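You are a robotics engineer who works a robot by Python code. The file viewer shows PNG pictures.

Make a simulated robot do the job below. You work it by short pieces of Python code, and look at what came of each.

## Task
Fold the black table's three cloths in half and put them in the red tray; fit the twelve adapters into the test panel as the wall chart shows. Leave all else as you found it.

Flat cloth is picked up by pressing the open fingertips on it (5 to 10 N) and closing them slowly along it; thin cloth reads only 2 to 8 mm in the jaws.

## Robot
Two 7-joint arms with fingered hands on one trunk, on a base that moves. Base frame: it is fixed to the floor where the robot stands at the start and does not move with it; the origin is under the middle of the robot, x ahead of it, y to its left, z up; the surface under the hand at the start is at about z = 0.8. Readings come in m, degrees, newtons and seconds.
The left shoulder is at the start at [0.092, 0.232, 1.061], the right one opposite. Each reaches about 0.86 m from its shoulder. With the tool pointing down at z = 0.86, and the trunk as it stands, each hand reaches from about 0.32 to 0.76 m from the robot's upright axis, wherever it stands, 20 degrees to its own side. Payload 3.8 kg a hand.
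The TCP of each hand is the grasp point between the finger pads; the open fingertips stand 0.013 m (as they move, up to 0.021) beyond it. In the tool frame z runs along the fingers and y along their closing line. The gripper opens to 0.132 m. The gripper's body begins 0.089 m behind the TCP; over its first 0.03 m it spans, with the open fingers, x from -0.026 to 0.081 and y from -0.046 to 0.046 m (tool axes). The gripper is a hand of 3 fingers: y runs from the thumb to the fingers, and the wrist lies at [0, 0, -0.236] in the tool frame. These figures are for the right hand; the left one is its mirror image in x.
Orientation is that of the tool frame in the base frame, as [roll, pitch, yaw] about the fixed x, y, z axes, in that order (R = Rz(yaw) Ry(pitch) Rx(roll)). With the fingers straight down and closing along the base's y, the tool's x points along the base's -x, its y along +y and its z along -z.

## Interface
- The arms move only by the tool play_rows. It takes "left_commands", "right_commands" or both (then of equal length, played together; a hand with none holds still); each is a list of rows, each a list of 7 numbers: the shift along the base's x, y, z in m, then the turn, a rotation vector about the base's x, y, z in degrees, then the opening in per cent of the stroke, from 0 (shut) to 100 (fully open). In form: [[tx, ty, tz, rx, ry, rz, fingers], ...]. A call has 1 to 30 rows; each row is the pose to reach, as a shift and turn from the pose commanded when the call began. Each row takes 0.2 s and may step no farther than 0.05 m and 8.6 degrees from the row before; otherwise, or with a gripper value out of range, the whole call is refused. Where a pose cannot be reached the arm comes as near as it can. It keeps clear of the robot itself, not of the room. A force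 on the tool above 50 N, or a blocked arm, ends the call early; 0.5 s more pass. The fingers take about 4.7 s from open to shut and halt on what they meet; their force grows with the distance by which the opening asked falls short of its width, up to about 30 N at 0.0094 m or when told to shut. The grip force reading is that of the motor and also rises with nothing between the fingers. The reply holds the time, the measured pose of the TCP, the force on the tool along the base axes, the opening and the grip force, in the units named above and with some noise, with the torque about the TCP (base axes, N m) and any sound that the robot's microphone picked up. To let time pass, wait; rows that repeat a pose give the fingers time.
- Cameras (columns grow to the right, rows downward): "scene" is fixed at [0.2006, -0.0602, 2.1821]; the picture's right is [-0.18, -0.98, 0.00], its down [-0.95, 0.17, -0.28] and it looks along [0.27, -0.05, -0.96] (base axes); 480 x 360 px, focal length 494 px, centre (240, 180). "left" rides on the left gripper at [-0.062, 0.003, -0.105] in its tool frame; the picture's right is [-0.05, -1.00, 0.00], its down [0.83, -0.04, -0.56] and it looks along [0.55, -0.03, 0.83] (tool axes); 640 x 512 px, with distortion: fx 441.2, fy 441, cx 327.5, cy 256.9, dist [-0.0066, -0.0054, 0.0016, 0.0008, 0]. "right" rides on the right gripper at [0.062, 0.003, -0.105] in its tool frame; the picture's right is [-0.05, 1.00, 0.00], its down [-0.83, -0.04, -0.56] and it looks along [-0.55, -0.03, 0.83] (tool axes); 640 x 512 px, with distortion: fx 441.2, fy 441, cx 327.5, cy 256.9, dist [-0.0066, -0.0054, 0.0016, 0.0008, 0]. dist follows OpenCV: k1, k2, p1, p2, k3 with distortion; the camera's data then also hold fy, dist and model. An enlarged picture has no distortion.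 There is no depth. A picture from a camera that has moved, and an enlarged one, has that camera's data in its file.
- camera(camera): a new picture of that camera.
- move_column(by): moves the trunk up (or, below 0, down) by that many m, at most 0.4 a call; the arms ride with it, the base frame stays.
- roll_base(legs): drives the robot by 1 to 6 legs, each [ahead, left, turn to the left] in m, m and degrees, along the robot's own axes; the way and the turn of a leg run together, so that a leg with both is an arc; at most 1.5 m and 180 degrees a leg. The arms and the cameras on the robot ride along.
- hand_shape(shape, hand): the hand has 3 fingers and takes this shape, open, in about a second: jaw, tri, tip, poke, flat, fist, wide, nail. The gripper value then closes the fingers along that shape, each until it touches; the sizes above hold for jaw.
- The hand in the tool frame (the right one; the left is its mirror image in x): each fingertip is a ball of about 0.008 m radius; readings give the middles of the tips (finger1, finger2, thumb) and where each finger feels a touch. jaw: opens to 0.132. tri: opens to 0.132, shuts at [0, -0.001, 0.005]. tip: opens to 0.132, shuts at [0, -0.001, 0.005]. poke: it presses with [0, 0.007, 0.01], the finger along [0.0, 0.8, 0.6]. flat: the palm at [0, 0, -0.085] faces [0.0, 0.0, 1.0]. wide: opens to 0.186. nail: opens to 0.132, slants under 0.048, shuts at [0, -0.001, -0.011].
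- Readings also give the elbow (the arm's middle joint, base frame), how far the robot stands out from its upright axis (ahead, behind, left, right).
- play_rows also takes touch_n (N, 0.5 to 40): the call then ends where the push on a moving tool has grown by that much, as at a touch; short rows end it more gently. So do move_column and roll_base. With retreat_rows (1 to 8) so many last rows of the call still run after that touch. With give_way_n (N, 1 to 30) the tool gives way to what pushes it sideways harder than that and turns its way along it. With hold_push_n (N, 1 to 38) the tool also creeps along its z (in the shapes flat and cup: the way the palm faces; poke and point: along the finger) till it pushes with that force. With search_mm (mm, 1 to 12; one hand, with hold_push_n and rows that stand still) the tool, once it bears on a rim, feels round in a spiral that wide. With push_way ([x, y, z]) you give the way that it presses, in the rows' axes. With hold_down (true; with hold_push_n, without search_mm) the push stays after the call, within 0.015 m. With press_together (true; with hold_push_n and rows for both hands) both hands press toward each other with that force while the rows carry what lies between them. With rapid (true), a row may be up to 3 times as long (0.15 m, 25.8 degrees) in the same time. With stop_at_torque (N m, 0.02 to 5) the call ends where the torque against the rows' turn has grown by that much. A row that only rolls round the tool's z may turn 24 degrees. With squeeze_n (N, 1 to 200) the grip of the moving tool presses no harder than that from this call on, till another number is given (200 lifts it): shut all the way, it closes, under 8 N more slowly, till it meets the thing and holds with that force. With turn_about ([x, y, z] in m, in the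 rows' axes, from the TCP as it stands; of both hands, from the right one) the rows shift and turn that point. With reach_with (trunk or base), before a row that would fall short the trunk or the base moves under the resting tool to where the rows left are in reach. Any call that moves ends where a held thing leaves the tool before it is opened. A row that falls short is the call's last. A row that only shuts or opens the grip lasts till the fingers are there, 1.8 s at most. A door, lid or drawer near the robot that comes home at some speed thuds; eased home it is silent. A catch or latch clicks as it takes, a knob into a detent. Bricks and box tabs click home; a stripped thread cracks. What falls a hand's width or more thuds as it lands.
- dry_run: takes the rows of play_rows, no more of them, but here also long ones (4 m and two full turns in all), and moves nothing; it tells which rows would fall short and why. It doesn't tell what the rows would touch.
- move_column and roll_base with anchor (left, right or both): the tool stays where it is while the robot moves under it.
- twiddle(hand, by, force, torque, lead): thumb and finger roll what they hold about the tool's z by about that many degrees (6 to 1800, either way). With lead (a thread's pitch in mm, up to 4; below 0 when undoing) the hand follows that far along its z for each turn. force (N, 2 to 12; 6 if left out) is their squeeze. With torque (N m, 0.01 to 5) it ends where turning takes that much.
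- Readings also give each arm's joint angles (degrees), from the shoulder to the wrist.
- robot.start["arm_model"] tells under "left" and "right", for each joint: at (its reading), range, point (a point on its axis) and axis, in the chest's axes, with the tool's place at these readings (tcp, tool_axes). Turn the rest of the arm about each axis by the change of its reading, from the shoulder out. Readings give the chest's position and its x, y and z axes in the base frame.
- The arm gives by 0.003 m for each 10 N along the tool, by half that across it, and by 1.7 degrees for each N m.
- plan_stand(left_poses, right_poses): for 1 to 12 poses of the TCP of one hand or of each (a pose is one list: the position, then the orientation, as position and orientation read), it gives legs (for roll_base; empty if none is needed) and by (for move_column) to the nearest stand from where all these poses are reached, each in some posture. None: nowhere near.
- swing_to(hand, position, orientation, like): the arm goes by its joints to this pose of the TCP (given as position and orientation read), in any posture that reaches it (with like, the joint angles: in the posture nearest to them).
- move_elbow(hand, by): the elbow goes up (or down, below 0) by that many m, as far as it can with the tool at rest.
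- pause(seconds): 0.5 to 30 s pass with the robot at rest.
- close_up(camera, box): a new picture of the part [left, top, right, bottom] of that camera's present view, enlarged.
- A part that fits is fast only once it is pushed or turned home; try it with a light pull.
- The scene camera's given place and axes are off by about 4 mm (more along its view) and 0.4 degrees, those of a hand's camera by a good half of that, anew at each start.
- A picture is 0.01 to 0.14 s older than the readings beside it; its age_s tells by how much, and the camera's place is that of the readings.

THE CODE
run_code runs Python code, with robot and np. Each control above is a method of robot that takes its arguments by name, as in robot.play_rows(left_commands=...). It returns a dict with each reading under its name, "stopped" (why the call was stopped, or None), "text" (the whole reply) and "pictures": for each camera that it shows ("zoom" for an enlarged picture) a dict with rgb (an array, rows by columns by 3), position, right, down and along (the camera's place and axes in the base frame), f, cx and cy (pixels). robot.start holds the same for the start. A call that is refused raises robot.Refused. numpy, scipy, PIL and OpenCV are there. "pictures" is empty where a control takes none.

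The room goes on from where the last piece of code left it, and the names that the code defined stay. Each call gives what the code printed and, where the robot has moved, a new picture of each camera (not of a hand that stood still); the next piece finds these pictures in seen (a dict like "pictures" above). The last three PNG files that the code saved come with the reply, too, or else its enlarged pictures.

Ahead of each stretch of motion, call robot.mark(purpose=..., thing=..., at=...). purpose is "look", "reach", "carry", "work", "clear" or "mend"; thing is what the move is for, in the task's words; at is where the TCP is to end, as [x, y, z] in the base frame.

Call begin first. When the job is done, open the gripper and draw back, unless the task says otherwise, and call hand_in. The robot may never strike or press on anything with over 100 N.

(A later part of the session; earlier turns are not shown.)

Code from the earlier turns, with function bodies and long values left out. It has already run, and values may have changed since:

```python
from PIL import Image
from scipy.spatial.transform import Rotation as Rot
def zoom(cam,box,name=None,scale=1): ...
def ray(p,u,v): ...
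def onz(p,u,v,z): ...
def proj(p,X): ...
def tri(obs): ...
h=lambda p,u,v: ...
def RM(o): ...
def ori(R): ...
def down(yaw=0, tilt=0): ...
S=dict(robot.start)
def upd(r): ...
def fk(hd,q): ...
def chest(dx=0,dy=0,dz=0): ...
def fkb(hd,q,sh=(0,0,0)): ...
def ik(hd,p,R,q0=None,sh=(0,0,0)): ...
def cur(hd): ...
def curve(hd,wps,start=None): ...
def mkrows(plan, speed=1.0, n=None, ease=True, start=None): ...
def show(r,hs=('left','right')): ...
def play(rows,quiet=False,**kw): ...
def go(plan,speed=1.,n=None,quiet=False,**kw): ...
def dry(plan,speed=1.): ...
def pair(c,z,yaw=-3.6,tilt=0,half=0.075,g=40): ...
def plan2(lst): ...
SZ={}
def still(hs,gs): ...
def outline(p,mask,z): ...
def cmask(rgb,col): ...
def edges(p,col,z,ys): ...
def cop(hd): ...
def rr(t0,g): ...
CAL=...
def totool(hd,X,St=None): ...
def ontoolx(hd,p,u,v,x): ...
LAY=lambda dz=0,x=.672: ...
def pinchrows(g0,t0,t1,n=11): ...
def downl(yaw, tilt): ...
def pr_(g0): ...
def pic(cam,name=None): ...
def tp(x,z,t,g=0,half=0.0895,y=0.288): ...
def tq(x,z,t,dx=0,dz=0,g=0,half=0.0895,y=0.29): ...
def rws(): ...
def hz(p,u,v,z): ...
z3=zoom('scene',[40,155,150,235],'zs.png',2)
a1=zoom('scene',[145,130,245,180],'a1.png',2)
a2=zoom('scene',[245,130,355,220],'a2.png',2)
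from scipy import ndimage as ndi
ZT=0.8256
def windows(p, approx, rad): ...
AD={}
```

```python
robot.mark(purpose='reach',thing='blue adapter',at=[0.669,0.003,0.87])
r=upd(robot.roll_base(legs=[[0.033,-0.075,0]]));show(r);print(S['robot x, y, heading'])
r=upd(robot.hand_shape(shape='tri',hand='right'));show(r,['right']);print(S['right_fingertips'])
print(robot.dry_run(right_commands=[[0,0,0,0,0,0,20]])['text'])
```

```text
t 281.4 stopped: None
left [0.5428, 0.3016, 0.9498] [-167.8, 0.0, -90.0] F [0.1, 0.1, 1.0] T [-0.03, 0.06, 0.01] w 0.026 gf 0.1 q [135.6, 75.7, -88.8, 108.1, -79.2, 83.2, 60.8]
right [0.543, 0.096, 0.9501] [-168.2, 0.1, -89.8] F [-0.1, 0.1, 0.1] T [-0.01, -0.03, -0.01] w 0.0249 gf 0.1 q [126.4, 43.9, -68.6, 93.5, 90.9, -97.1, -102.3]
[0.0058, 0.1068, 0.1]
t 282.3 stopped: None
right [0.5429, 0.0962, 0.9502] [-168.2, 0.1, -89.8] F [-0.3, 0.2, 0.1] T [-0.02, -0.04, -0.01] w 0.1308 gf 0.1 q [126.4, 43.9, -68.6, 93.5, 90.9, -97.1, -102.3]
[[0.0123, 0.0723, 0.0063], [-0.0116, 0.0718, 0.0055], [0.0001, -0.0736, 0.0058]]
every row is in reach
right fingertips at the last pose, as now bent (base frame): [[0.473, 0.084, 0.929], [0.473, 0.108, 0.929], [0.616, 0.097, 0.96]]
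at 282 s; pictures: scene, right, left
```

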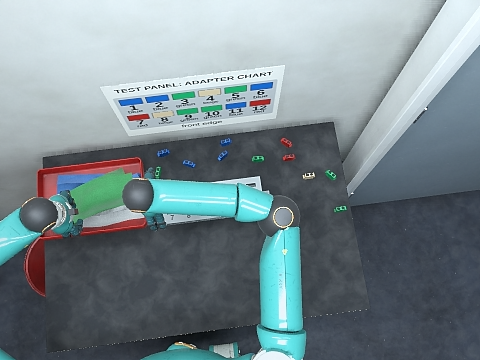

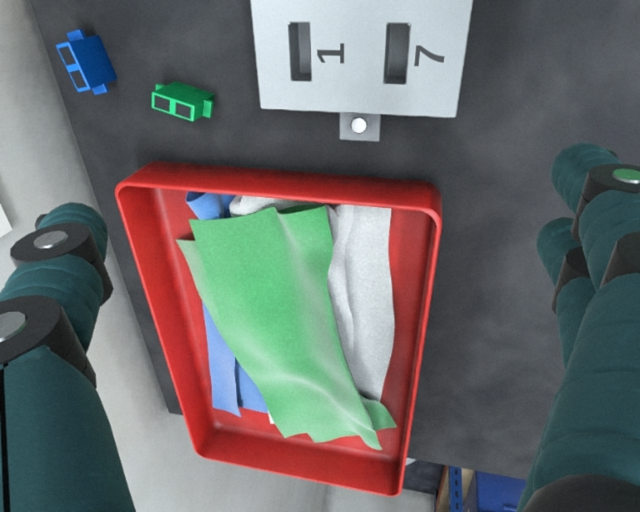

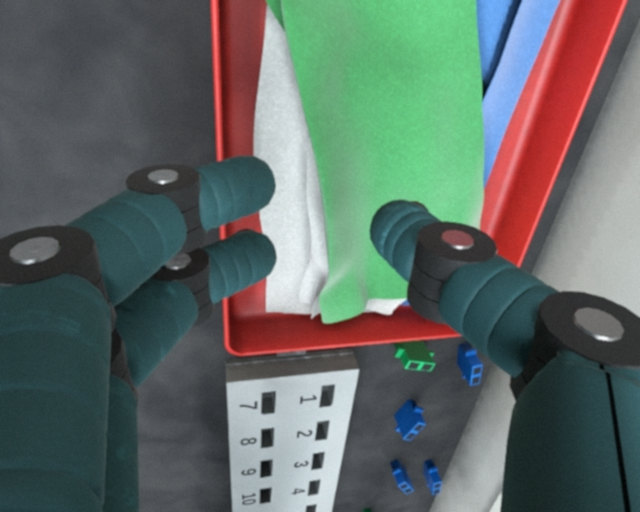

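```python
K={}
K['s17']=zoom('right',[245,0,475,184],'k1.png');K['b1']=zoom('right',[35,20,145,108]);K['g1']=zoom('right',[130,57,240,145],'k2.png');K['R0']=pic('right');K['L0']=pic('left')
K['Lp']=zoom('left',[200,350,402,512])
robot.mark(purpose='reach',thing='blue adapter',at=[0.669,0.003,0.852])
c,psi=AD['b2']
pl={'right':[([0.61,0.045,0.92],down(75,6),20),([0.662,0.008,0.875],down(90+psi,0),20),([c[0],c[1],0.852],down(90+psi,0),20)],
    'left':[([0.50,0.33,0.96],down(80,10),20),([0.43,0.37,0.97],down(65,5),20),([0.40,0.39,0.97],down(60,0),20)]}
dry(pl)
r=go(pl,n=18);print(S['right_fingertips'])
```

```text
7 every row is in reach
left fingertips at the last pose, as now bent (base frame): [[0.388, 0.411, 0.965], [0.376, 0.39, 0.965], [0.419, 0.379, 0.966]]
right fingertips at the last pose, as now bent (base frame): [[0.6, 0.027, 0.846], [0.611, 0.048, 0.846], [0.734, -0.032, 0.847]]
t 286.4 stopped: None
right [0.6688, 0.0026, 0.8514] [-179.9, 0.0, -118.3] F [0.1, 0.0, 0.2] T [0.01, 0.01, -0.01] w 0.0258 gf 0.0 q [116.9, 38.1, -70.6, 52.9, 89.0, -94.5, -111.1]
left [0.3995, 0.3897, 0.9702] [180.0, 0.0, -119.8] F [0.3, 0.0, 0.8] T [-0.01, 0.05, 0.01] w 0.026 gf 0.1 q [135.5, 98.7, -81.8, 125.4, -64.1, 96.2, 27.3]
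  | left joints allow a turn about the tool's z of: [200.0, -140.0] | right joints allow a turn about the tool's z of: [280.0, -60.0]
[[0.0122, 0.0212, 0.0049], [-0.0123, 0.021, 0.0053], [-0.0001, -0.0215, 0.0038]]
at 286 s; pictures: scene, right, left, k1.png, k2.png
```

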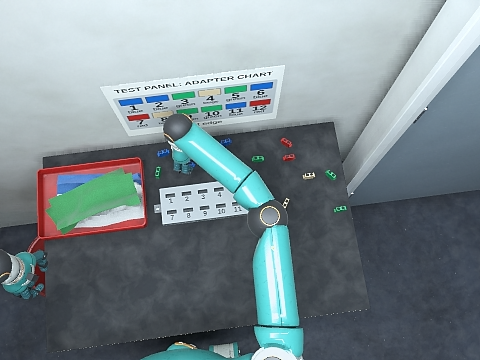

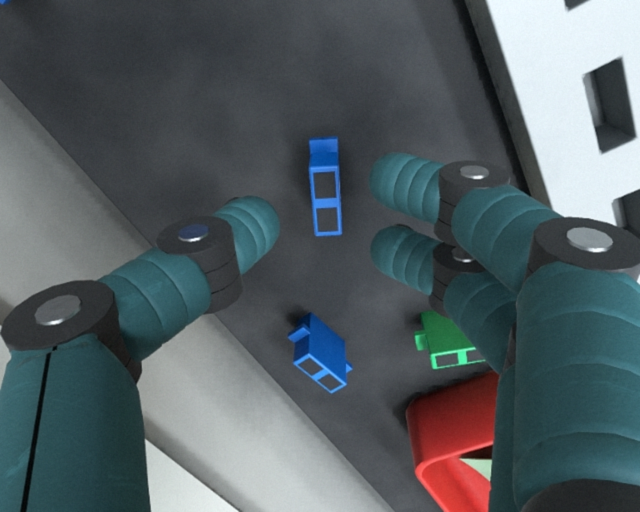

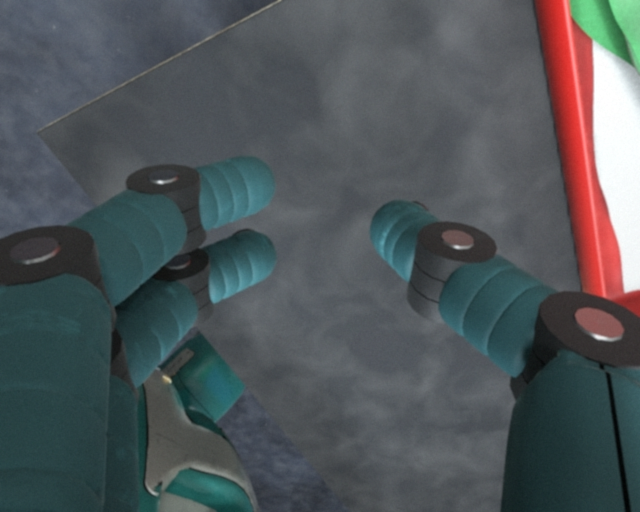

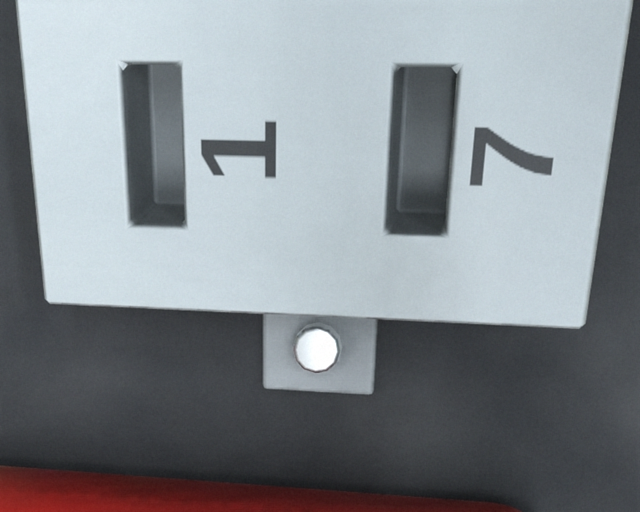

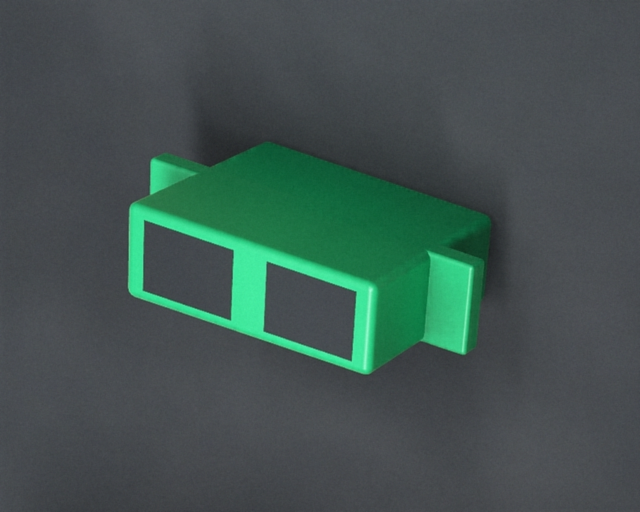

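```python
K['b2']=zoom('right',[215,110,440,290],'k1.png');K['b2z']=zoom('right',[255,130,395,242],'k2.png');K['b2S']=dict(S)
print({k:v for k,v in K['b2z'].items() if k!='rgb'})
print([ (c[0],c[1]['rgb'].shape) for c in CAL])
```

```text
{'position': array([ 0.6369, -0.05  ,  0.9559]), 'right': array([-0.8541,  0.5201, -0.0013]), 'down': array([0.4318, 0.7104, 0.5558]), 'along': array([ 0.29  ,  0.4742, -0.8313]), 'f': 2009.8, 'cx': 331.7, 'cy': 579.9, 'age_s': 0.024}
[('left', (512, 640, 3)), ('left', (512, 640, 3)), ('left', (512, 640, 3)), ('right', (512, 640, 3)), ('right', (512, 640, 3))]
at 286 s; pictures: k1.png, k2.png
```

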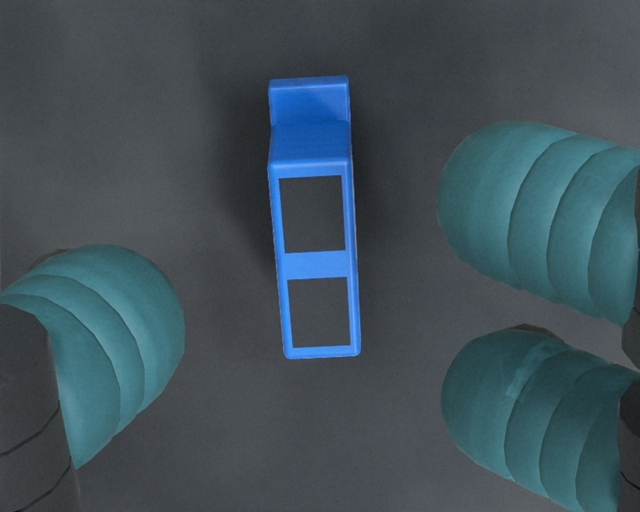

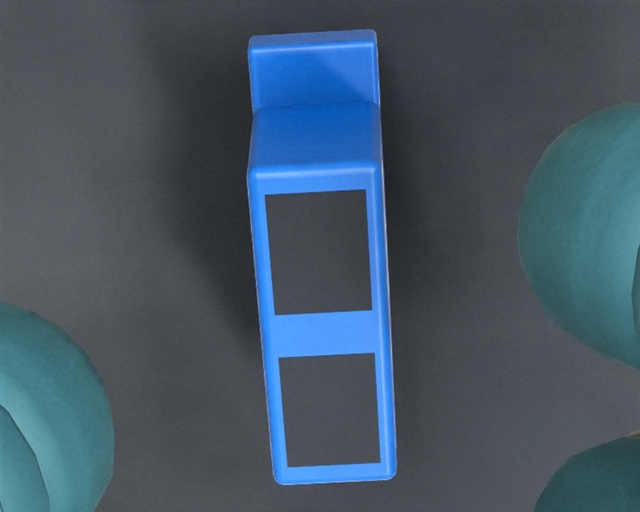

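```python
from scipy.optimize import least_squares
from PIL import ImageDraw
def feat(p,col):
    im=p['rgb'].astype(float);R_,G_,B_=im[...,0],im[...,1],im[...,2]
    f={'b':B_-G_,'g':G_-B_,'r':R_-G_,'e':R_-B_,'w':(R_+G_+B_)/3}[col]
    return ndi.gaussian_filter(f,1.0)
def samp(F,uv): return ndi.map_coordinates(F,[uv[...,1],uv[...,0]],order=1,mode='nearest')
DIM=dict(L=25.6,W=9.3,H=25.6,wc=6.4,wl=9.6,ww=7.0,FL=34.8,ft=-11.8,fb=-13.8,r=0.6)
def boxes(D): return [(np.array([-D['L']/2,-D['W']/2,-D['H']])/1e3,np.array([D['L']/2,D['W']/2,0])/1e3),(np.array([-D['FL']/2,-D['W']/2,D['fb']])/1e3,np.array([D['FL']/2,D['W']/2,D['ft']])/1e3)]
def hitbox(o,d,lo,hi):
    with np.errstate(all='ignore'):
        t0=(lo-o)/d;t1=(hi-o)/d
    return np.minimum(t0,t1).max(-1)<np.maximum(t0,t1).min(-1)
def admodel(D,cam,sel=None):
    # points, tangents, directions toward the non-coloured side (object frame); cam in the object frame
    P=[];T=[];N=[];ts=np.linspace(0.15,0.85,7)
    for s in (-1,1):
        for ax,h,ho in ((0,D['wl']/2,D['ww']/2),(1,D['ww']/2,D['wl']/2)):
            for sg in (-1,1):
                for t in ts:
                    q=np.array([s*D['wc'],0,0.]);q[ax]+=sg*h;q[1-ax]+=(2*t-1)*ho
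                    P.append(q/1e3);T.append(np.eye(3)[1-ax]);N.append(-sg*np.eye(3)[ax])
    ok=[True]*len(P);r=D['r']/1e3;B=boxes(D)
    for bi,(lo,hi) in enumerate(B):
        lo_,hi_=lo+r,hi-r
        for ax in range(3):
            a,b=[i for i in range(3) if i!=ax]
            if bi==1 and ax==2: continue
            for sa in (-1,1):
                for sb in (-1,1):
                    tt=np.r_[np.linspace(0.02,0.09,3),np.linspace(0.91,0.98,3)] if (bi==1 and ax==0) else np.linspace(0.08,0.92,9)
                    for t in tt:
                        q=np.zeros(3);q[ax]=lo_[ax]+t*(hi_[ax]-lo_[ax]);q[a]=hi_[a] if sa>0 else lo_[a];q[b]=hi_[b] if sb>0 else lo_[b]
                        v=cam-q;n=np.cross(np.eye(3)[ax],v);n/=np.linalg.norm(n)
                        if n[a]*sa+n[b]*sb<0: n=-n
                        g=n[a]*sa>-0.02 and n[b]*sb>-0.02
                        q=q+r*n
                        if g and sel is None:
                            d=q+0.0005*n-cam
                            g=not any(hitbox(cam,d,l+0.0001,h_-0.0001) for l,h_ in B)
                        P.append(q);T.append(np.eye(3)[ax]);N.append(n);ok.append(g)
    P,T,N,ok=map(np.array,(P,T,N,ok))
    return P,T,N,ok
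def nrm2(p,X,Tw,Nw):
    u=proj(p,X);t=proj(p,X+1e-4*Tw)-u;m=proj(p,X+1e-4*Nw)-u
    n=np.c_[-t[:,1],t[:,0]];n/=np.linalg.norm(n,axis=1)[:,None];n*=np.sign((n*m).sum(1))[:,None]
    return u,n
def search(F,u,n,w,thr):
    s=np.arange(-w-2,w+2.01,0.5);pr=samp(F,u[:,None]+s[None,:,None]*n[:,None])
    g=-(pr[:,4:]-pr[:,:-4])/2;s=s[2:-2];k=np.argmax(g*np.exp(-0.5*(s/(1.5*w))**2),1);i=np.arange(len(u))
    k=np.clip(k,1,len(s)-2);a,b,c=g[i,k-1],g[i,k],g[i,k+1];den=a-2*b+c
    off=np.where(den<-1e-6,0.5*(a-c)/np.minimum(den,-1e-6),0).clip(-1,1)*0.5
    H_,W_=F.shape;inside=(u[:,0]>w)&(u[:,0]<W_-w)&(u[:,1]>w)&(u[:,1]<H_-w)
    return u+(s[k]+off)[:,None]*n,(b>thr)&inside
def fitad(p,col,t0,R0,prior=(3,3,3,5,5,5),ws=(14,8,4,3,3),D=None,name=None,ret=False):
    D=D or DIM;F=feat(p,col);x=np.zeros(6);sg=np.array(prior,float)
    def pose(x): return t0+R0.apply(x[:3]/1e3),R0*Rot.from_rotvec(x[3:],degrees=True)
    for w in ws:
        t,R=pose(x);P,T,N,ok=admodel(D,R.inv().apply(p['position']-t))
        u,n=nrm2(p,t+R.apply(P),R.apply(T),R.apply(N));m,g=search(F,u,n,w,3.0);g&=ok
        def res(x):
            t,R=pose(x);return np.r_[((proj(p,t+R.apply(P[g]))-m[g])*n[g]).sum(1),x/sg*1.5]
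        s=least_squares(res,x,loss='soft_l1' if w>6 else 'cauchy',f_scale=max(0.7,w/5));x=s.x
    t,R=pose(x);rr=res(x)[:-6]
    if name:
        im=Image.fromarray(p['rgb']);d=ImageDraw.Draw(im);u=proj(p,t+R.apply(P))
        for q,k,o in zip(u,g,ok):
            if o: d.ellipse([q[0]-1.2,q[1]-1.2,q[0]+1.2,q[1]+1.2],fill=(255,255,0) if k else (255,0,255))
        im.save(name)
    info=(int(g.sum()),int(ok.sum()),round(float(np.median(abs(rr))),2))
    return (t,R,info,(g,m,n)) if ret else (t,R,info)
def initad(p,col,R0,z=None,dist=None,near=None):
    # start guess from the two dark windows
    F=feat(p,col);thr={'b':35,'g':28,'r':40,'e':12}[col]
    body=F>thr;holes=ndi.binary_fill_holes(body)&~body;lab,n=ndi.label(holes)
    ar=ndi.sum(holes,lab,range(1,n+1));k=[i+1 for i in np.argsort(ar)[::-1] if ar[i]>0.3*ar.max()]
    C=np.array([ndi.center_of_mass(lab==i)[::-1] for i in k])
    if near is not None: C=C[np.argsort(np.linalg.norm(C-near,axis=1))]
    P=[onz(p,*c,z) for c in C[:2]];d=P[0]-P[1];ex=R0.apply([1,0,0])
    if d@ex<0: d=-d
    return (P[0]+P[1])/2,Rot.from_euler('z',np.arctan2(d[1],d[0])),np.linalg.norm(d)
def adR(psi): return Rot.from_euler('z',90+psi,degrees=True)
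obs=[]
for key,col,psi in (('g1','g',71.8),('b1','b',8.7),('b2z','b',-28.4)):
    p=K[key];t0,R0,sep=initad(p,col,adR(psi),ZT)
    t,R,info,mm=fitad(p,col,t0,R0,prior=(3,3,3,.5,.5,5),name=key+'.png',ret=True)
    print(key,t0.round(4),round(sep*1e3,2),t.round(4),R.as_euler('xyz',degrees=True).round(2),info);obs.append((p,t,R,mm))
names=['W','H','wl','ww','FL','ft','fb','L','r']
def allres(y):
    D=dict(DIM);D.update(zip(names,y[:len(names)]));out=[]
    for i,(p,t,R,(g,m,n)) in enumerate(obs):
        x=y[len(names)+4*i:][:4];t2=t+x[:3]/1e3;R2=Rot.from_euler('z',R.as_euler('xyz',degrees=True)[2]+x[3],degrees=True)
        P,T,N,ok=admodel(D,R2.inv().apply(p['position']-t2),sel=1)
        out.append(((proj(p,t2+R2.apply(P[g]))-m[g])*n[g]).sum(1))
    return np.r_[np.concatenate(out),(y[:len(names)]-[DIM[k] for k in names])*1.0]
s=least_squares(allres,np.r_[[DIM[k] for k in names],np.zeros(12)],loss='cauchy',f_scale=1.0,diff_step=None,x_scale=1.0)
print(dict(zip(names,s.x.round(2))),s.x[len(names):].round(2),np.median(abs(s.fun)))
```

```text
g1 [0.6576 0.0967 0.8256] 12.5 [0.658  0.0968 0.8252] [  1.26  -2.39 163.22] (115, 115, 0.31)
b1 [0.7133 0.0752 0.8256] 12.54 [0.7153 0.0757 0.8232] [ 0.81  0.02 99.07] (131, 143, 0.44)
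b2z [0.6716 0.0057 0.8256] 12.65 [0.6716 0.0058 0.8259] [ 0.16  2.77 61.98] (151, 151, 0.33)
{'W': np.float64(9.51), 'H': np.float64(28.0), 'wl': np.float64(9.32), 'ww': np.float64(7.08), 'FL': np.float64(35.02), 'ft': np.float64(-12.09), 'fb': np.float64(-15.59), 'L': np.float64(26.0), 'r': np.float64(0.93)} [ 2.54  1.27 -4.35 -1.11  2.15  0.47 -2.48  0.05  0.48  0.77 -1.93  0.02] 0.28034924383727583
at 286 s; pictures: g1.png, b1.png, b2z.png
```

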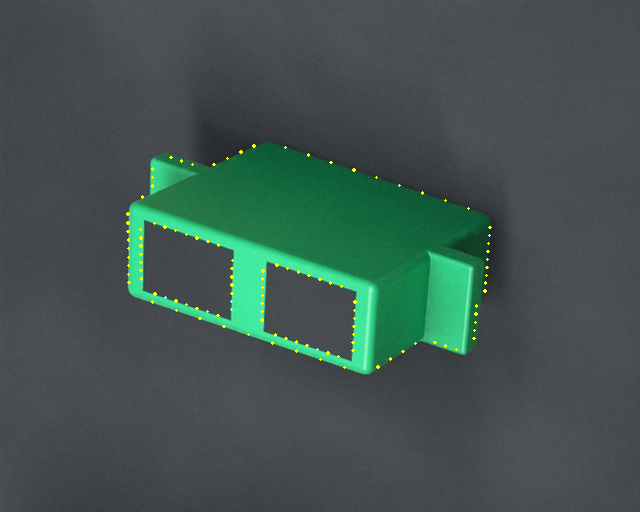

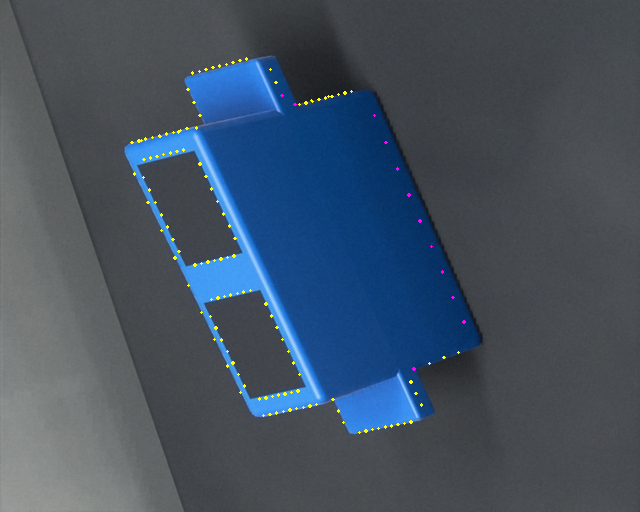

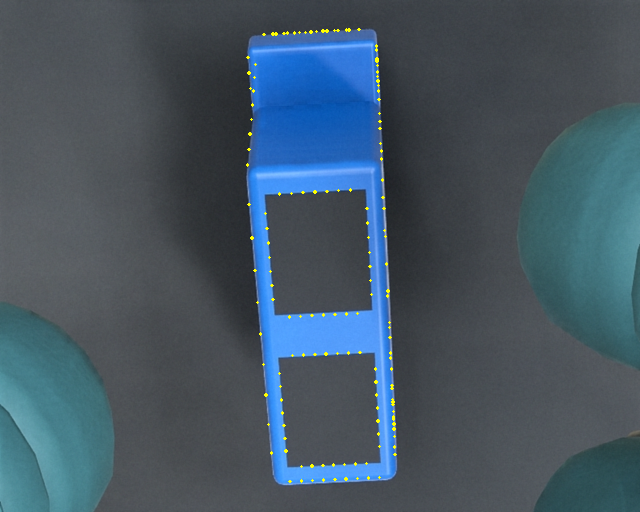

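```python
PIX=dict(b1=(163,152),b2=(189,164),b3=(225,142),b4=(223,155),g1=(158,172),g2=(257,159),g3=(331,175),g4=(340,209),r1=(286,143),r2=(289,157),e1=(308,175),e2=(285,204))
SC={nm:zoom('scene',[PIX[nm][0]-24,PIX[nm][1]-18,PIX[nm][0]+24,PIX[nm][1]+18]) for nm in ('b3','g2','g3','g4','r1','r2','e1','g1')}
names=['W','H','wl','ww','FL','ft','fb','L','r','wc']
DIM.update(dict(W=9.4,H=27.5,wl=9.2,ww=7.0,FL=34.7,ft=-12,fb=-15.4,L=25.7,r=0.9,wc=6.35))
for it in range(3):
    obs=[]
    for key,p,col,psi in [('g1',K['g1'],'g',71.8),('b1',K['b1'],'b',8.7),('b2z',K['b2z'],'b',-28.4)]+[(k,v,k[0],AD[k][1]) for k,v in SC.items()]:
        sc=p['rgb'].shape[0]==360
        if sc: t0=AD[key][0]-[0.004,-0.005,0];t0=onz(p,*proj(p,t0),0.8+DIM['H']/1e3);R0=adR(psi)
        else: t0,R0,sep=initad(p,col,adR(psi),0.824)
        t,R,info,mm=fitad(p,col,t0,R0,prior=(3,3,0.02 if sc else 3,.05,.05,5),ws=(6,4,3) if sc else (14,8,4,3),name=(key+'.png' if not sc else None),ret=True)
        if it==2: print(key,t.round(4),R.as_euler('xyz',degrees=True).round(2),info)
        obs.append((p,t,R,mm,sc))
    def allres(y):
        D=dict(DIM);D.update(zip(names,y[:len(names)]));out=[];bias=y[-2:]
        for i,(p,t,R,(g,m,n),sc) in enumerate(obs):
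            x=y[len(names)+4*i:][:4];t2=t+x[:3]/1e3;R2=Rot.from_euler('z',R.as_euler('xyz',degrees=True)[2]+x[3],degrees=True)
            P,T,N,ok=admodel(D,R2.inv().apply(p['position']-t2),sel=1)
            out.append(((proj(p,t2+R2.apply(P[g]))-m[g])*n[g]).sum(1)+bias[int(sc)])
            if sc: out.append([(t2[2]-D['H']/1e3-0.80)*1e3*0.8])
        return np.r_[np.concatenate(out),(y[:len(names)]-[DIM[k] for k in names])*0.5,bias*0.5]
    s=least_squares(allres,np.r_[[DIM[k] for k in names],np.zeros(4*len(obs)+2)],loss='soft_l1',f_scale=1.0,max_nfev=5)
    DIM.update(zip(names,map(float,s.x[:len(names)].round(2))));print(DIM,s.x[-2:].round(2),np.median(abs(s.fun)))
```

```text
{'L': 25.69, 'W': 9.38, 'H': 27.55, 'wc': 6.36, 'wl': 9.36, 'ww': 7.12, 'FL': 34.7, 'ft': -12.02, 'fb': -15.58, 'r': 0.88} [0.55 0.26] 0.184280811850083
{'L': 25.69, 'W': 9.38, 'H': 27.56, 'wc': 6.36, 'wl': 9.36, 'ww': 7.12, 'FL': 34.7, 'ft': -12.02, 'fb': -15.61, 'r': 0.89} [0.55 0.26] 0.17251984610149146
g1 [0.659  0.0973 0.8234] [ -0.    -0.27 162.19] (119, 119, 0.37)
b1 [0.7154 0.0757 0.8231] [ 0.01 -0.01 99.14] (142, 142, 0.41)
b2z [0.6719 0.0062 0.8248] [ 0.13  0.   62.06] (141, 141, 0.4)
b3 [ 0.711  -0.1085  0.8276] [ 0.    0.   97.12] (105, 116, 0.3)
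g2 [ 0.6439 -0.1922  0.8276] [ 0.    0.   83.28] (116, 116, 0.31)
g3 [ 0.559  -0.3905  0.8276] [ 0.   -0.   36.46] (117, 117, 0.31)
g4 [ 0.4558 -0.3934  0.8276] [ 0.    0.   92.38] (111, 111, 0.24)
r1 [ 0.679  -0.2841  0.8276] [ 0.   -0.   45.33] (118, 118, 0.28)
r2 [ 0.632  -0.283   0.8276] [ 0.    0.   87.22] (115, 115, 0.27)
e1 [ 0.5672 -0.3277  0.8276] [ 0.    0.   86.92] (91, 114, 0.98)
g1 [0.6539 0.0988 0.8276] [  0.     0.   161.54] (110, 110, 0.28)
{'L': 25.68, 'W': 9.38, 'H': 27.56, 'wc': 6.36, 'wl': 9.36, 'ww': 7.13, 'FL': 34.69, 'ft': -12.02, 'fb': -15.61, 'r': 0.89} [0.59 0.27] 0.173751902396313
at 286 s; pictures: g1.png, b1.png, b2z.png
```

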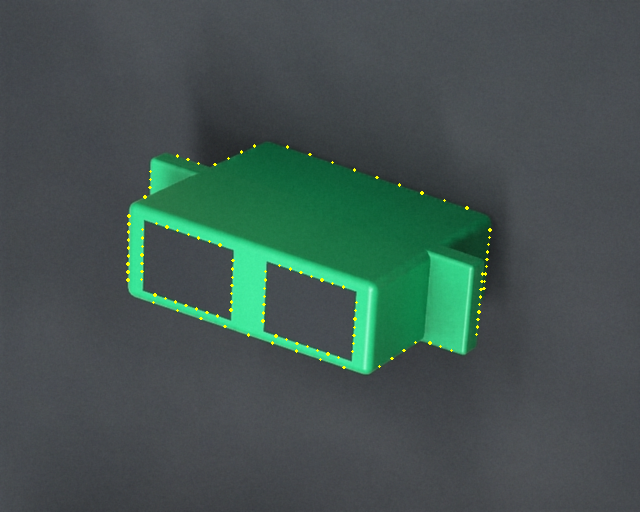

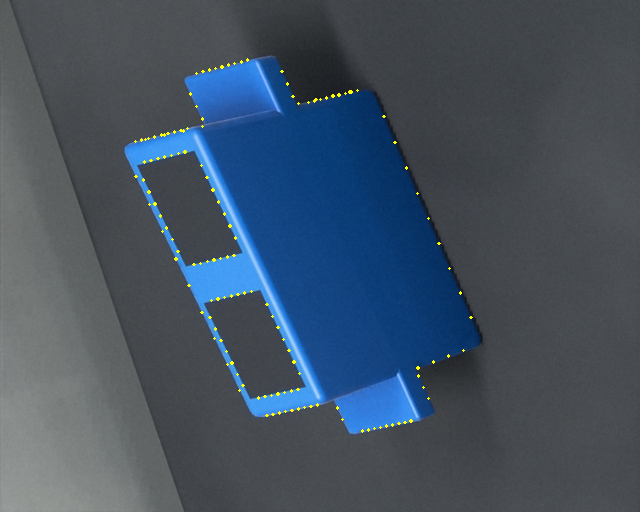

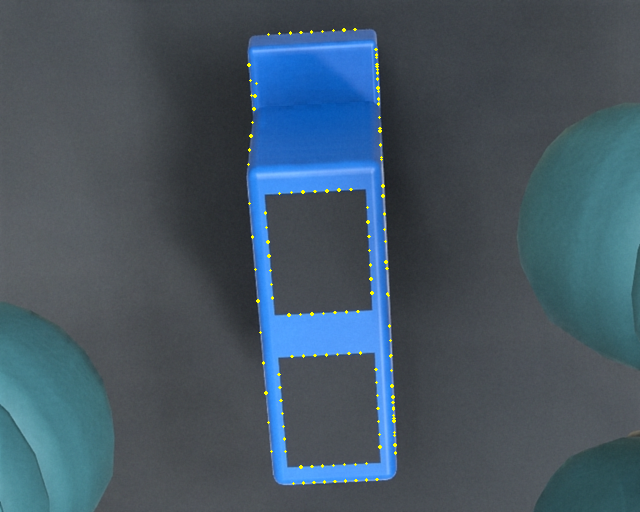

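```python
St=K['b2S'];p=K['b2'];Rt=RM(St['right_orientation']);pt=np.array(St['right_position'])
im=p['rgb'].astype(float);Ft=ndi.gaussian_filter((im[...,1]+im[...,2])/2-im[...,0],1.0)
tips=np.array([[0.012,0.0211,0.005],[-0.012,0.0211,0.005],[0,-0.0215,0.004]])
def sph(p,C,r,ang):
    v=C-p['position'];d=np.linalg.norm(v);v=v/d;e1=p['right']-v*(p['right']@v);e1/=np.linalg.norm(e1);e2=np.cross(v,e1)
    N=np.outer(np.cos(ang),e1)+np.outer(np.sin(ang),e2)
    return C+r*(N*np.sqrt(1-(r/d)**2)-v*r/d),np.cross(v,N),N
angs=[np.radians(np.linspace(115,250,25)),np.radians(np.linspace(105,235,25)),np.radians(np.linspace(-80,40,25))]
y=np.array([0,0,0,8.])
for w in (25,10,4,4):
    M=[]
    for c,a in zip(tips,angs):
        X,T,N=sph(p,pt+Rt.apply(c+y[:3]/1e3),y[3]/1e3,a);u,n=nrm2(p,X,T,N);m,g=search(Ft,u,n,w,2);M.append((m,n,g))
    def rs(y): return np.concatenate([((proj(p,sph(p,pt+Rt.apply(c+y[:3]/1e3),y[3]/1e3,a)[0])-m)*n).sum(1)[g] for c,a,(m,n,g) in zip(tips,angs,M)])
    s=least_squares(rs,y,loss='soft_l1');y=s.x
print('tips appear offset (tool frame, mm), radius',y.round(2),np.median(abs(s.fun)),len(s.fun))
I=Image.fromarray(p['rgb']);d=ImageDraw.Draw(I)
for c,a in zip(tips,angs):
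    for q in proj(p,sph(p,pt+Rt.apply(c+y[:3]/1e3),y[3]/1e3,a)[0]): d.ellipse([q[0]-1,q[1]-1,q[0]+1,q[1]+1],fill=(255,255,0))
I.save('k1.png')
t,R=obs[2][1:3];print('adapter in tool',(totool('right',t,St)*1e3).round(2),(Rt.inv()*R).as_euler('xyz',degrees=True).round(2))
K['sl']=zoom('right',[540,35,640,165],'k2.png')
```

```text
tips appear offset (tool frame, mm), radius [-2.93 -1.1   6.77  7.95] 1.4744762572000036 75
adapter in tool [-4.62 -0.98 26.56] [-179.77   -0.    179.64]
at 286 s; pictures: k1.png, k2.png
```

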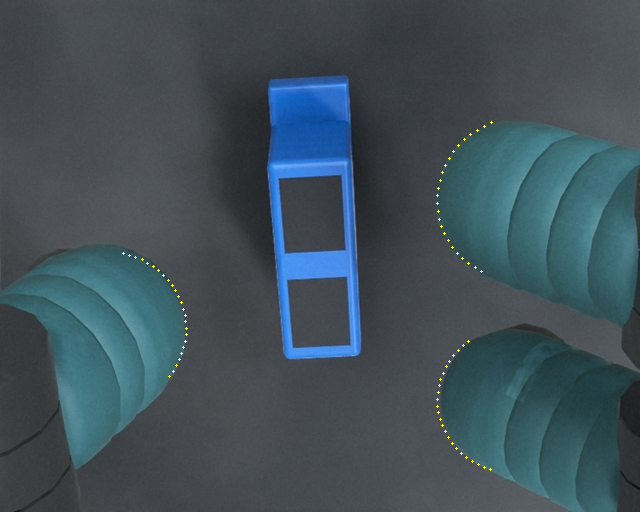

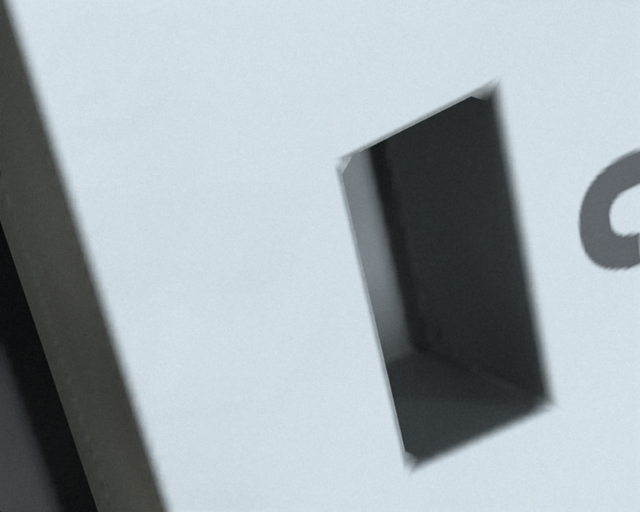

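```python
COFF=np.array([-1.05,-1.0,3.4])/1e3   # a true tool point appears shifted by this in the right camera
PD=dict(px=45.0,py=48.0,sl=26.3,sw=10.0,r=0.7)
def slotc(k,D=None):
    D=D or PD;i=(k-1)%6;j=(k-1)//6
    return np.array([(2.5-i)*D['px'],(-0.5+j)*D['py'],0])/1e3   # panel X along +y (base), Y toward the robot
def pmodel(D,cam,slots):
    P=[];T=[];N=[];I=[];r=D['r']/1e3;ez=np.array([0,0,1.])
    for k in slots:
        c=slotc(k,D)
        for ax,hh,ho,nn in ((0,D['sl']/2e3,D['sw']/2e3,5),(1,D['sw']/2e3,D['sl']/2e3,9)):
            for sg in (-1,1):
                e=-sg*np.eye(3)[ax]
                for t in np.linspace(-0.7,0.7,nn)*(1.15 if ax else 1):
                    q=c.copy();q[ax]+=sg*(hh+r);q[1-ax]+=t*ho;q[2]=-r;v=cam-q
                    th=min(np.arctan2(v[2],-(v@e)),np.radians(50))
                    P.append(q+r*(np.cos(th)*ez+np.sin(th)*e));T.append(np.eye(3)[1-ax]);N.append(e);I.append(k)
    return map(np.array,(P,T,N,I))
def fitpanel(p,t0,R0,slots,prior=(4,4,4,.3,.3,1),ws=(12,6,3,3),D=None,name=None,ret=False,thr=6):
    D=D or PD;F=feat(p,'w');x=np.zeros(6);sg=np.array(prior,float);im=ndi.gaussian_filter(p['rgb'].astype(float),(1,1,0));sat=im.max(2)-im.min(2)
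    def pose(x): return t0+R0.apply(x[:3]/1e3),R0*Rot.from_rotvec(x[3:],degrees=True)
    for w in ws:
        t,R=pose(x);P,T,N,I=pmodel(D,R.inv().apply(p['position']-t),slots)
        u,n=nrm2(p,t+R.apply(P),R.apply(T),R.apply(N));m,g=search(F,u,n,w,thr)
        a=m-5*n;b=m+4*n
        g&=(samp(F,a)>120)&(samp(sat,a)<36)&(samp(sat,b)<22+0.05*samp(F,b))&(samp(F,b)<0.8*samp(F,a))
        def res(x):
            t,R=pose(x);return np.r_[((proj(p,t+R.apply(P[g]))-m[g])*n[g]).sum(1),x/sg*1.5]
        x=least_squares(res,x,loss='soft_l1' if w>6 else 'cauchy',f_scale=max(0.7,w/5)).x
    t,R=pose(x);rr=res(x)[:-6]
    if name:
        I_=Image.fromarray(p['rgb']);d=ImageDraw.Draw(I_)
        for q,k in zip(proj(p,t+R.apply(P)),g): d.ellipse([q[0]-1,q[1]-1,q[0]+1,q[1]+1],fill=(255,120,0) if k else (255,0,255))
        I_.save(name)
    info=(int(g.sum()),round(float(np.median(abs(rr))),2) if len(rr) else None)
    return (t,R,info,(g,m,n)) if ret else (t,R,info)
PT0=np.array([0.549,-0.0445,0.820]);PR0=adR(-2.4)
pobs=[]
for key,p,t0,sl,pr,ws in (('sz4',SZ[4],PT0-[0.004,-0.005,0],range(1,13),(4,4,.01,.01,.01,1),(8,5,3,3)),('sz5',SZ[5],PT0-[0.004,-0.005,0],range(1,13),(4,4,.01,.01,.01,1),(8,5,3,3)),('s17',K['s17'],PT0+[0,0.002,-0.004],[1,7],(4,4,4,.1,.1,1),(22,12,6,3))):
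    t,R,info,mm=fitpanel(p,t0,PR0,sl,prior=pr,ws=ws,name=key+'.png',ret=True);print(key,t.round(4),R.as_euler('xyz',degrees=True).round(2),info);pobs.append((p,t,R,mm,sl))
pn=['px','py','sl','sw']
def pres(y):
    D=dict(PD);D.update(zip(pn,y[:4]));out=[]
    for i,(p,t,R,(g,m,n),sl) in enumerate(pobs):
        x=y[4+4*i:][:4];t2=t+x[:3]/1e3;R2=Rot.from_euler('z',x[3],degrees=True)*R
        P,T,N,I=pmodel(D,R2.inv().apply(p['position']-t2),sl);out.append(((proj(p,t2+R2.apply(P[g]))-m[g])*n[g]).sum(1))
        if i<2: out.append([x[2]*3])
    return np.concatenate(out)
s=least_squares(pres,np.r_[[PD[k] for k in pn],np.zeros(12)],loss='soft_l1');print(s.x.round(2),np.median(abs(s.fun)))
```

```text
sz4 [ 0.5496 -0.0395  0.82  ] [-0.   -0.   87.37] (224, 1.17)
sz5 [ 0.5494 -0.0421  0.82  ] [-0.    0.   87.41] (211, 1.13)
s17 [ 0.5495 -0.0414  0.8263] [-0.   -0.   87.94] (13, 0.16)
[46.08 48.29 27.04 10.98 -0.27 -1.04 -0.05 -0.01 -0.15  1.17  0.05 -0.05  0.75 -1.68 -6.33  0.03] 0.13001792513053811
at 286 s; pictures: sz4.png, sz5.png, s17.png
```

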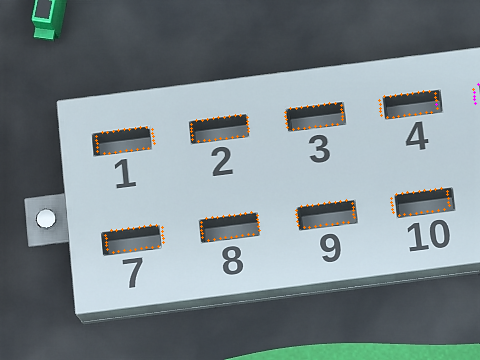

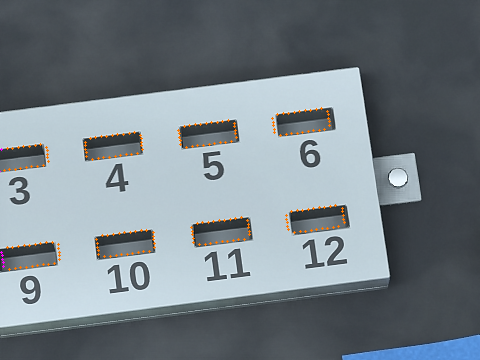

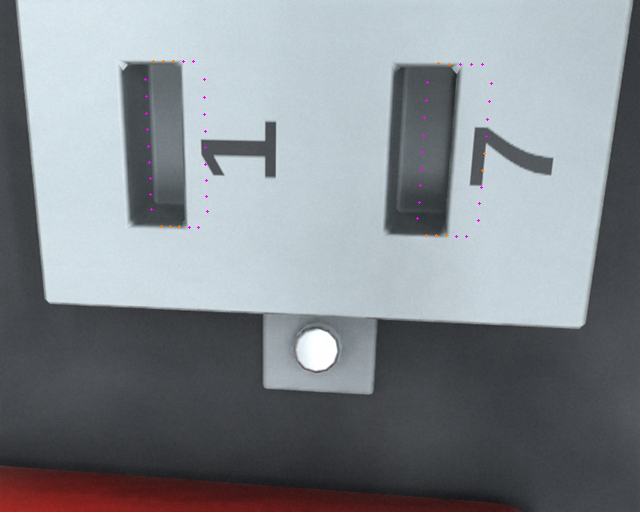

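```python
PD.update(px=46.05,py=48.2,sl=26.9,sw=10.8)
def coarse(p,t0,R0,slots,rng=7,step=0.5):
    F=ndi.gaussian_filter(feat(p,'w'),1.0);im=p['rgb'].astype(float);sat=ndi.gaussian_filter(im.max(2)-im.min(2),1.5)
    P,T,N,I=pmodel(PD,R0.inv().apply(p['position']-t0),slots);X=t0+R0.apply(P);Nw=R0.apply(N);best=(-1e9,None)
    H_,W_=F.shape
    for dx in np.arange(-rng,rng+.01,step):
        for dy in np.arange(-rng,rng+.01,step):
            d=np.array([dx,dy,0])/1e3;ua=proj(p,X+d-0.0006*Nw);ub=proj(p,X+d+0.0006*Nw)
            k=(ua[:,0]>0)&(ua[:,0]<W_)&(ua[:,1]>0)&(ua[:,1]<H_)&(samp(sat,ub)<32)
            sc=(np.clip(samp(F,ua)-samp(F,ub),-20,70)*k).sum()
            if sc>best[0]: best=(sc,t0+d)
    return best[1]
pobs=[]
for key,p,t0,sl,pr,ws in (('sz4',SZ[4],np.array([0.5494,-0.0405,0.82]),range(1,13),(4,4,.01,.01,.01,1),(4,3,3)),('sz5',SZ[5],np.array([0.5494,-0.0405,0.82]),range(1,13),(4,4,.01,.01,.01,1),(4,3,3)),('s17',K['s17'],PT0+[0,0.002,-0.004],[1,7],(4,4,4,.1,.1,1),(8,5,3)),('Lp',K['Lp'],PT0,range(1,13),(4,4,4,.1,.1,1),(6,4,3))):
    t0=coarse(p,t0,adR(-2.6),sl)
    t,R,info,mm=fitpanel(p,t0,adR(-2.6),sl,prior=pr,ws=ws,name=key+'.png',ret=True);print(key,t.round(4),R.as_euler('xyz',degrees=True).round(2),info);pobs.append((p,t,R,mm,sl))
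s=least_squares(pres,np.r_[[PD[k] for k in pn],np.zeros(16)],loss='soft_l1');print(s.x.round(2),np.median(abs(s.fun)))
```

```text
sz4 [ 0.5493 -0.0404  0.82  ] [-0.   -0.   87.35] (224, 0.27)
sz5 [ 0.5492 -0.041   0.82  ] [-0.    0.   87.35] (210, 0.22)
s17 [ 0.5552 -0.0431  0.8192] [ 0.01 -0.01 87.87] (56, 0.37)
Lp [ 0.5523 -0.0482  0.8212] [ 0.29 -0.02 87.46] (238, 0.27)
[46.26 48.35 27.18 10.86 -0.01 -0.24  0.01  0.    0.02  0.29 -0.01 -0.01  0.25 -0.33 -0.93  0.04  0.15 -1.7  -0.93  0.  ] 0.20793303028537863
at 286 s; pictures: sz5.png, s17.png, Lp.png
```

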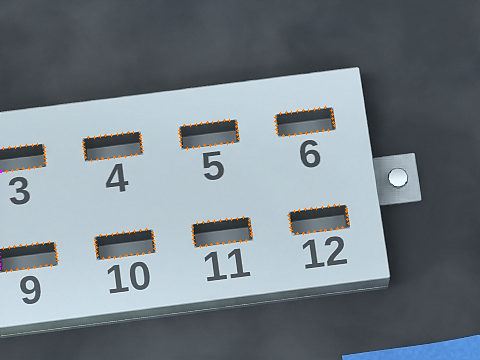

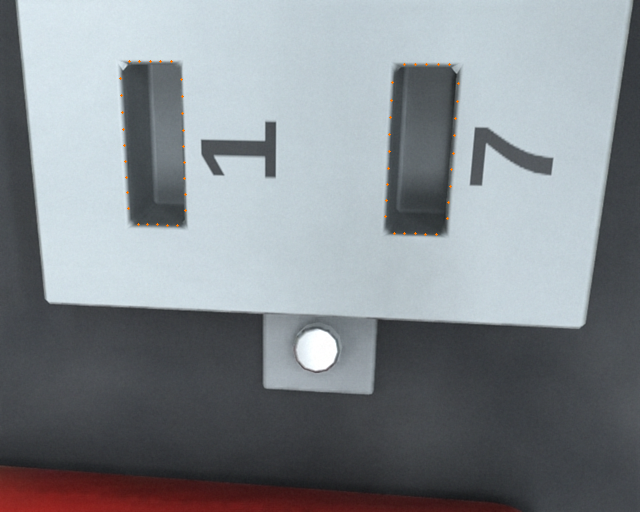

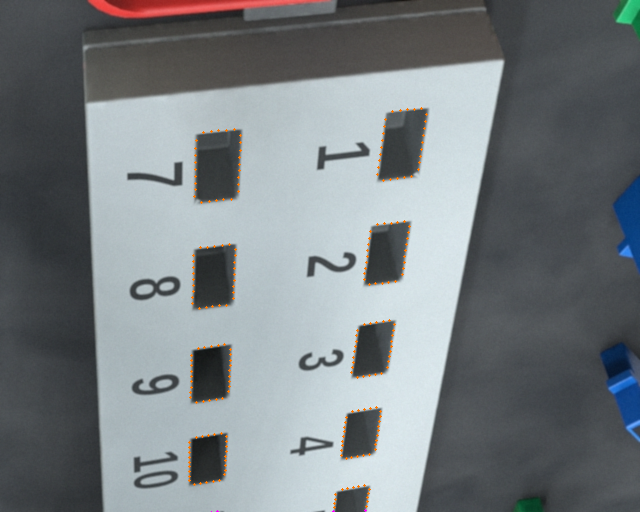

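```python
PD.update(px=46.18,py=48.25,sl=27.1,sw=10.85)
DIM.update(wl=9.28,ww=7.05,W=9.45,L=25.76,FL=34.77)   # edge bias of the hand camera folded in
def grasp_pose(t,R,depth=0.004):
    # t,R: adapter top as the right camera sees it now
    p0,R0=cur('right');psi=R.as_euler('xyz',degrees=True)[2]
    Rg=down(psi,0)
    if (Rg*R0.inv()).magnitude()>np.pi/2: Rg=down(psi+180,0)
    true=t-R0.apply(COFF)
    return true-Rg.apply([0,-0.0003,0.0047-depth]),Rg
t,R=obs[2][1:3]
pg,Rg=grasp_pose(t,R);print(pg.round(4))
robot.mark(purpose='reach',thing='blue adapter',at=pg.tolist())
r=go({'right':[((pg+[0,0,0.012]),Rg,15),(pg,Rg,15)]},n=4)
K['pre']=zoom('right',[235,150,415,294],'k1.png')
print(S['right_fingertips'])
```

```text
[0.6702 0.0059 0.8289]
t 287.5 stopped: None
right [0.6698, 0.0062, 0.8291] [180.0, 0.0, -117.8] F [-0.1, 0.0, 0.0] T [0.01, -0.01, 0.0] w 0.0195 gf 0.1 q [115.9, 37.1, -72.9, 52.2, 89.8, -91.7, -111.7]
  | right joints allow a turn about the tool's z of: [280.0, -60.0]
[[0.0125, 0.0185, 0.0054], [-0.012, 0.0183, 0.0053], [0.0002, -0.018, 0.0039]]
at 288 s; pictures: scene, right, k1.png
```

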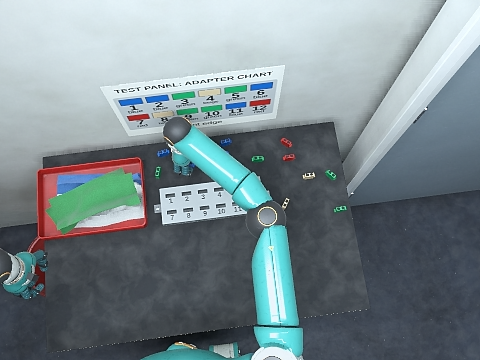

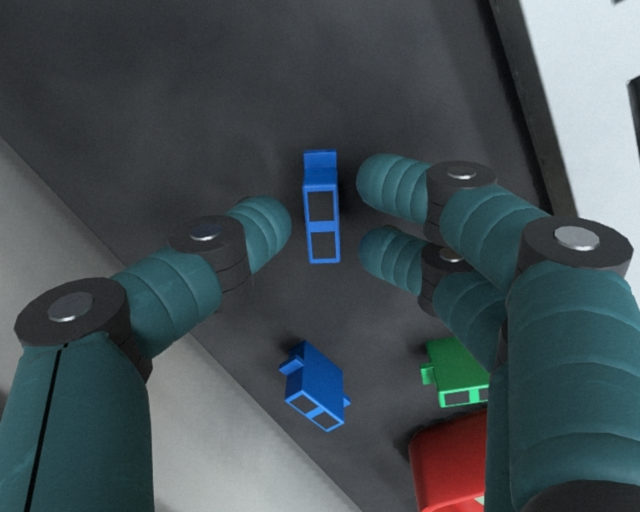

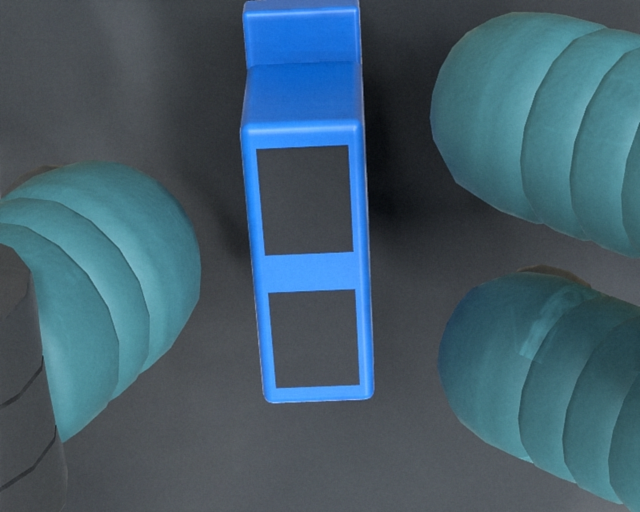

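```python
def intool(t,R,St=None):
    St=St or S;Rt=RM(St['right_orientation']);q=totool('right',t,St)-COFF
    Rr=Rt.inv()*R*Rot.from_euler('x',180,degrees=True)
    if Rr.magnitude()>np.pi/2: Rr=Rr*Rot.from_euler('z',180,degrees=True)
    return (q*1e3).round(2),Rr.as_rotvec(degrees=True).round(2)
t,R,info=fitad(K['pre'],'b',t,R,prior=(3,3,3,.2,.2,3));print(t.round(4),intool(t,R),info)
robot.mark(purpose='reach',thing='blue adapter',at=pg.tolist())
d=cur('right')[1].apply([0,-0.0005,0]).tolist()
r=play({'right_commands':[d+[0,0,0,9],d+[0,0,0,0],d+[0,0,0,0]]},squeeze_n=20)
print(S['right_fingertips'],r.get('right_touch'))
BOXH=[235,130,415,274]
K['in']=zoom('right',BOXH)
t,R,info=fitad(K['in'],'b',t,R,prior=(3,3,3,5,5,5),ws=(20,12,6,3,3),name='k1.png');print(t.round(4),R.as_euler('xyz',degrees=True).round(2),intool(t,R),info)
```

```text
[0.6719 0.0062 0.8243] (array([ 0.03, -0.88,  1.41]), array([-0.11, -0.34,  0.18])) (132, 150, 0.26)
t 289.0 stopped: None
right [0.67, 0.0061, 0.8296] [180.0, 0.0, -117.8] F [-0.1, -0.1, 0.0] T [0.01, -0.01, -0.01] w 0.0108 gf 19.6 q [115.9, 37.2, -72.9, 52.2, 89.8, -91.7, -111.7]
  | right_touch: [[0.0114, 0.0049, 0.0029], [-0.0116, 0.0057, 0.0041], [0.0007, -0.0028, 0.0032]] | right joints allow a turn about the tool's z of: [280.0, -60.0]
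[[0.0121, 0.0108, 0.0035], [-0.0114, 0.0111, 0.0045], [0.0002, -0.0103, 0.0021]] [[0.0114, 0.0049, 0.0029], [-0.0116, 0.0057, 0.0041], [0.0007, -0.0028, 0.0032]]
[0.6711 0.0063 0.8255] [-4.02  0.31 61.98] (array([0.33, 0.18, 0.75]), array([4.02, 0.32, 0.2 ])) (116, 150, 0.5)
at 289 s; pictures: scene, right, k1.png
```

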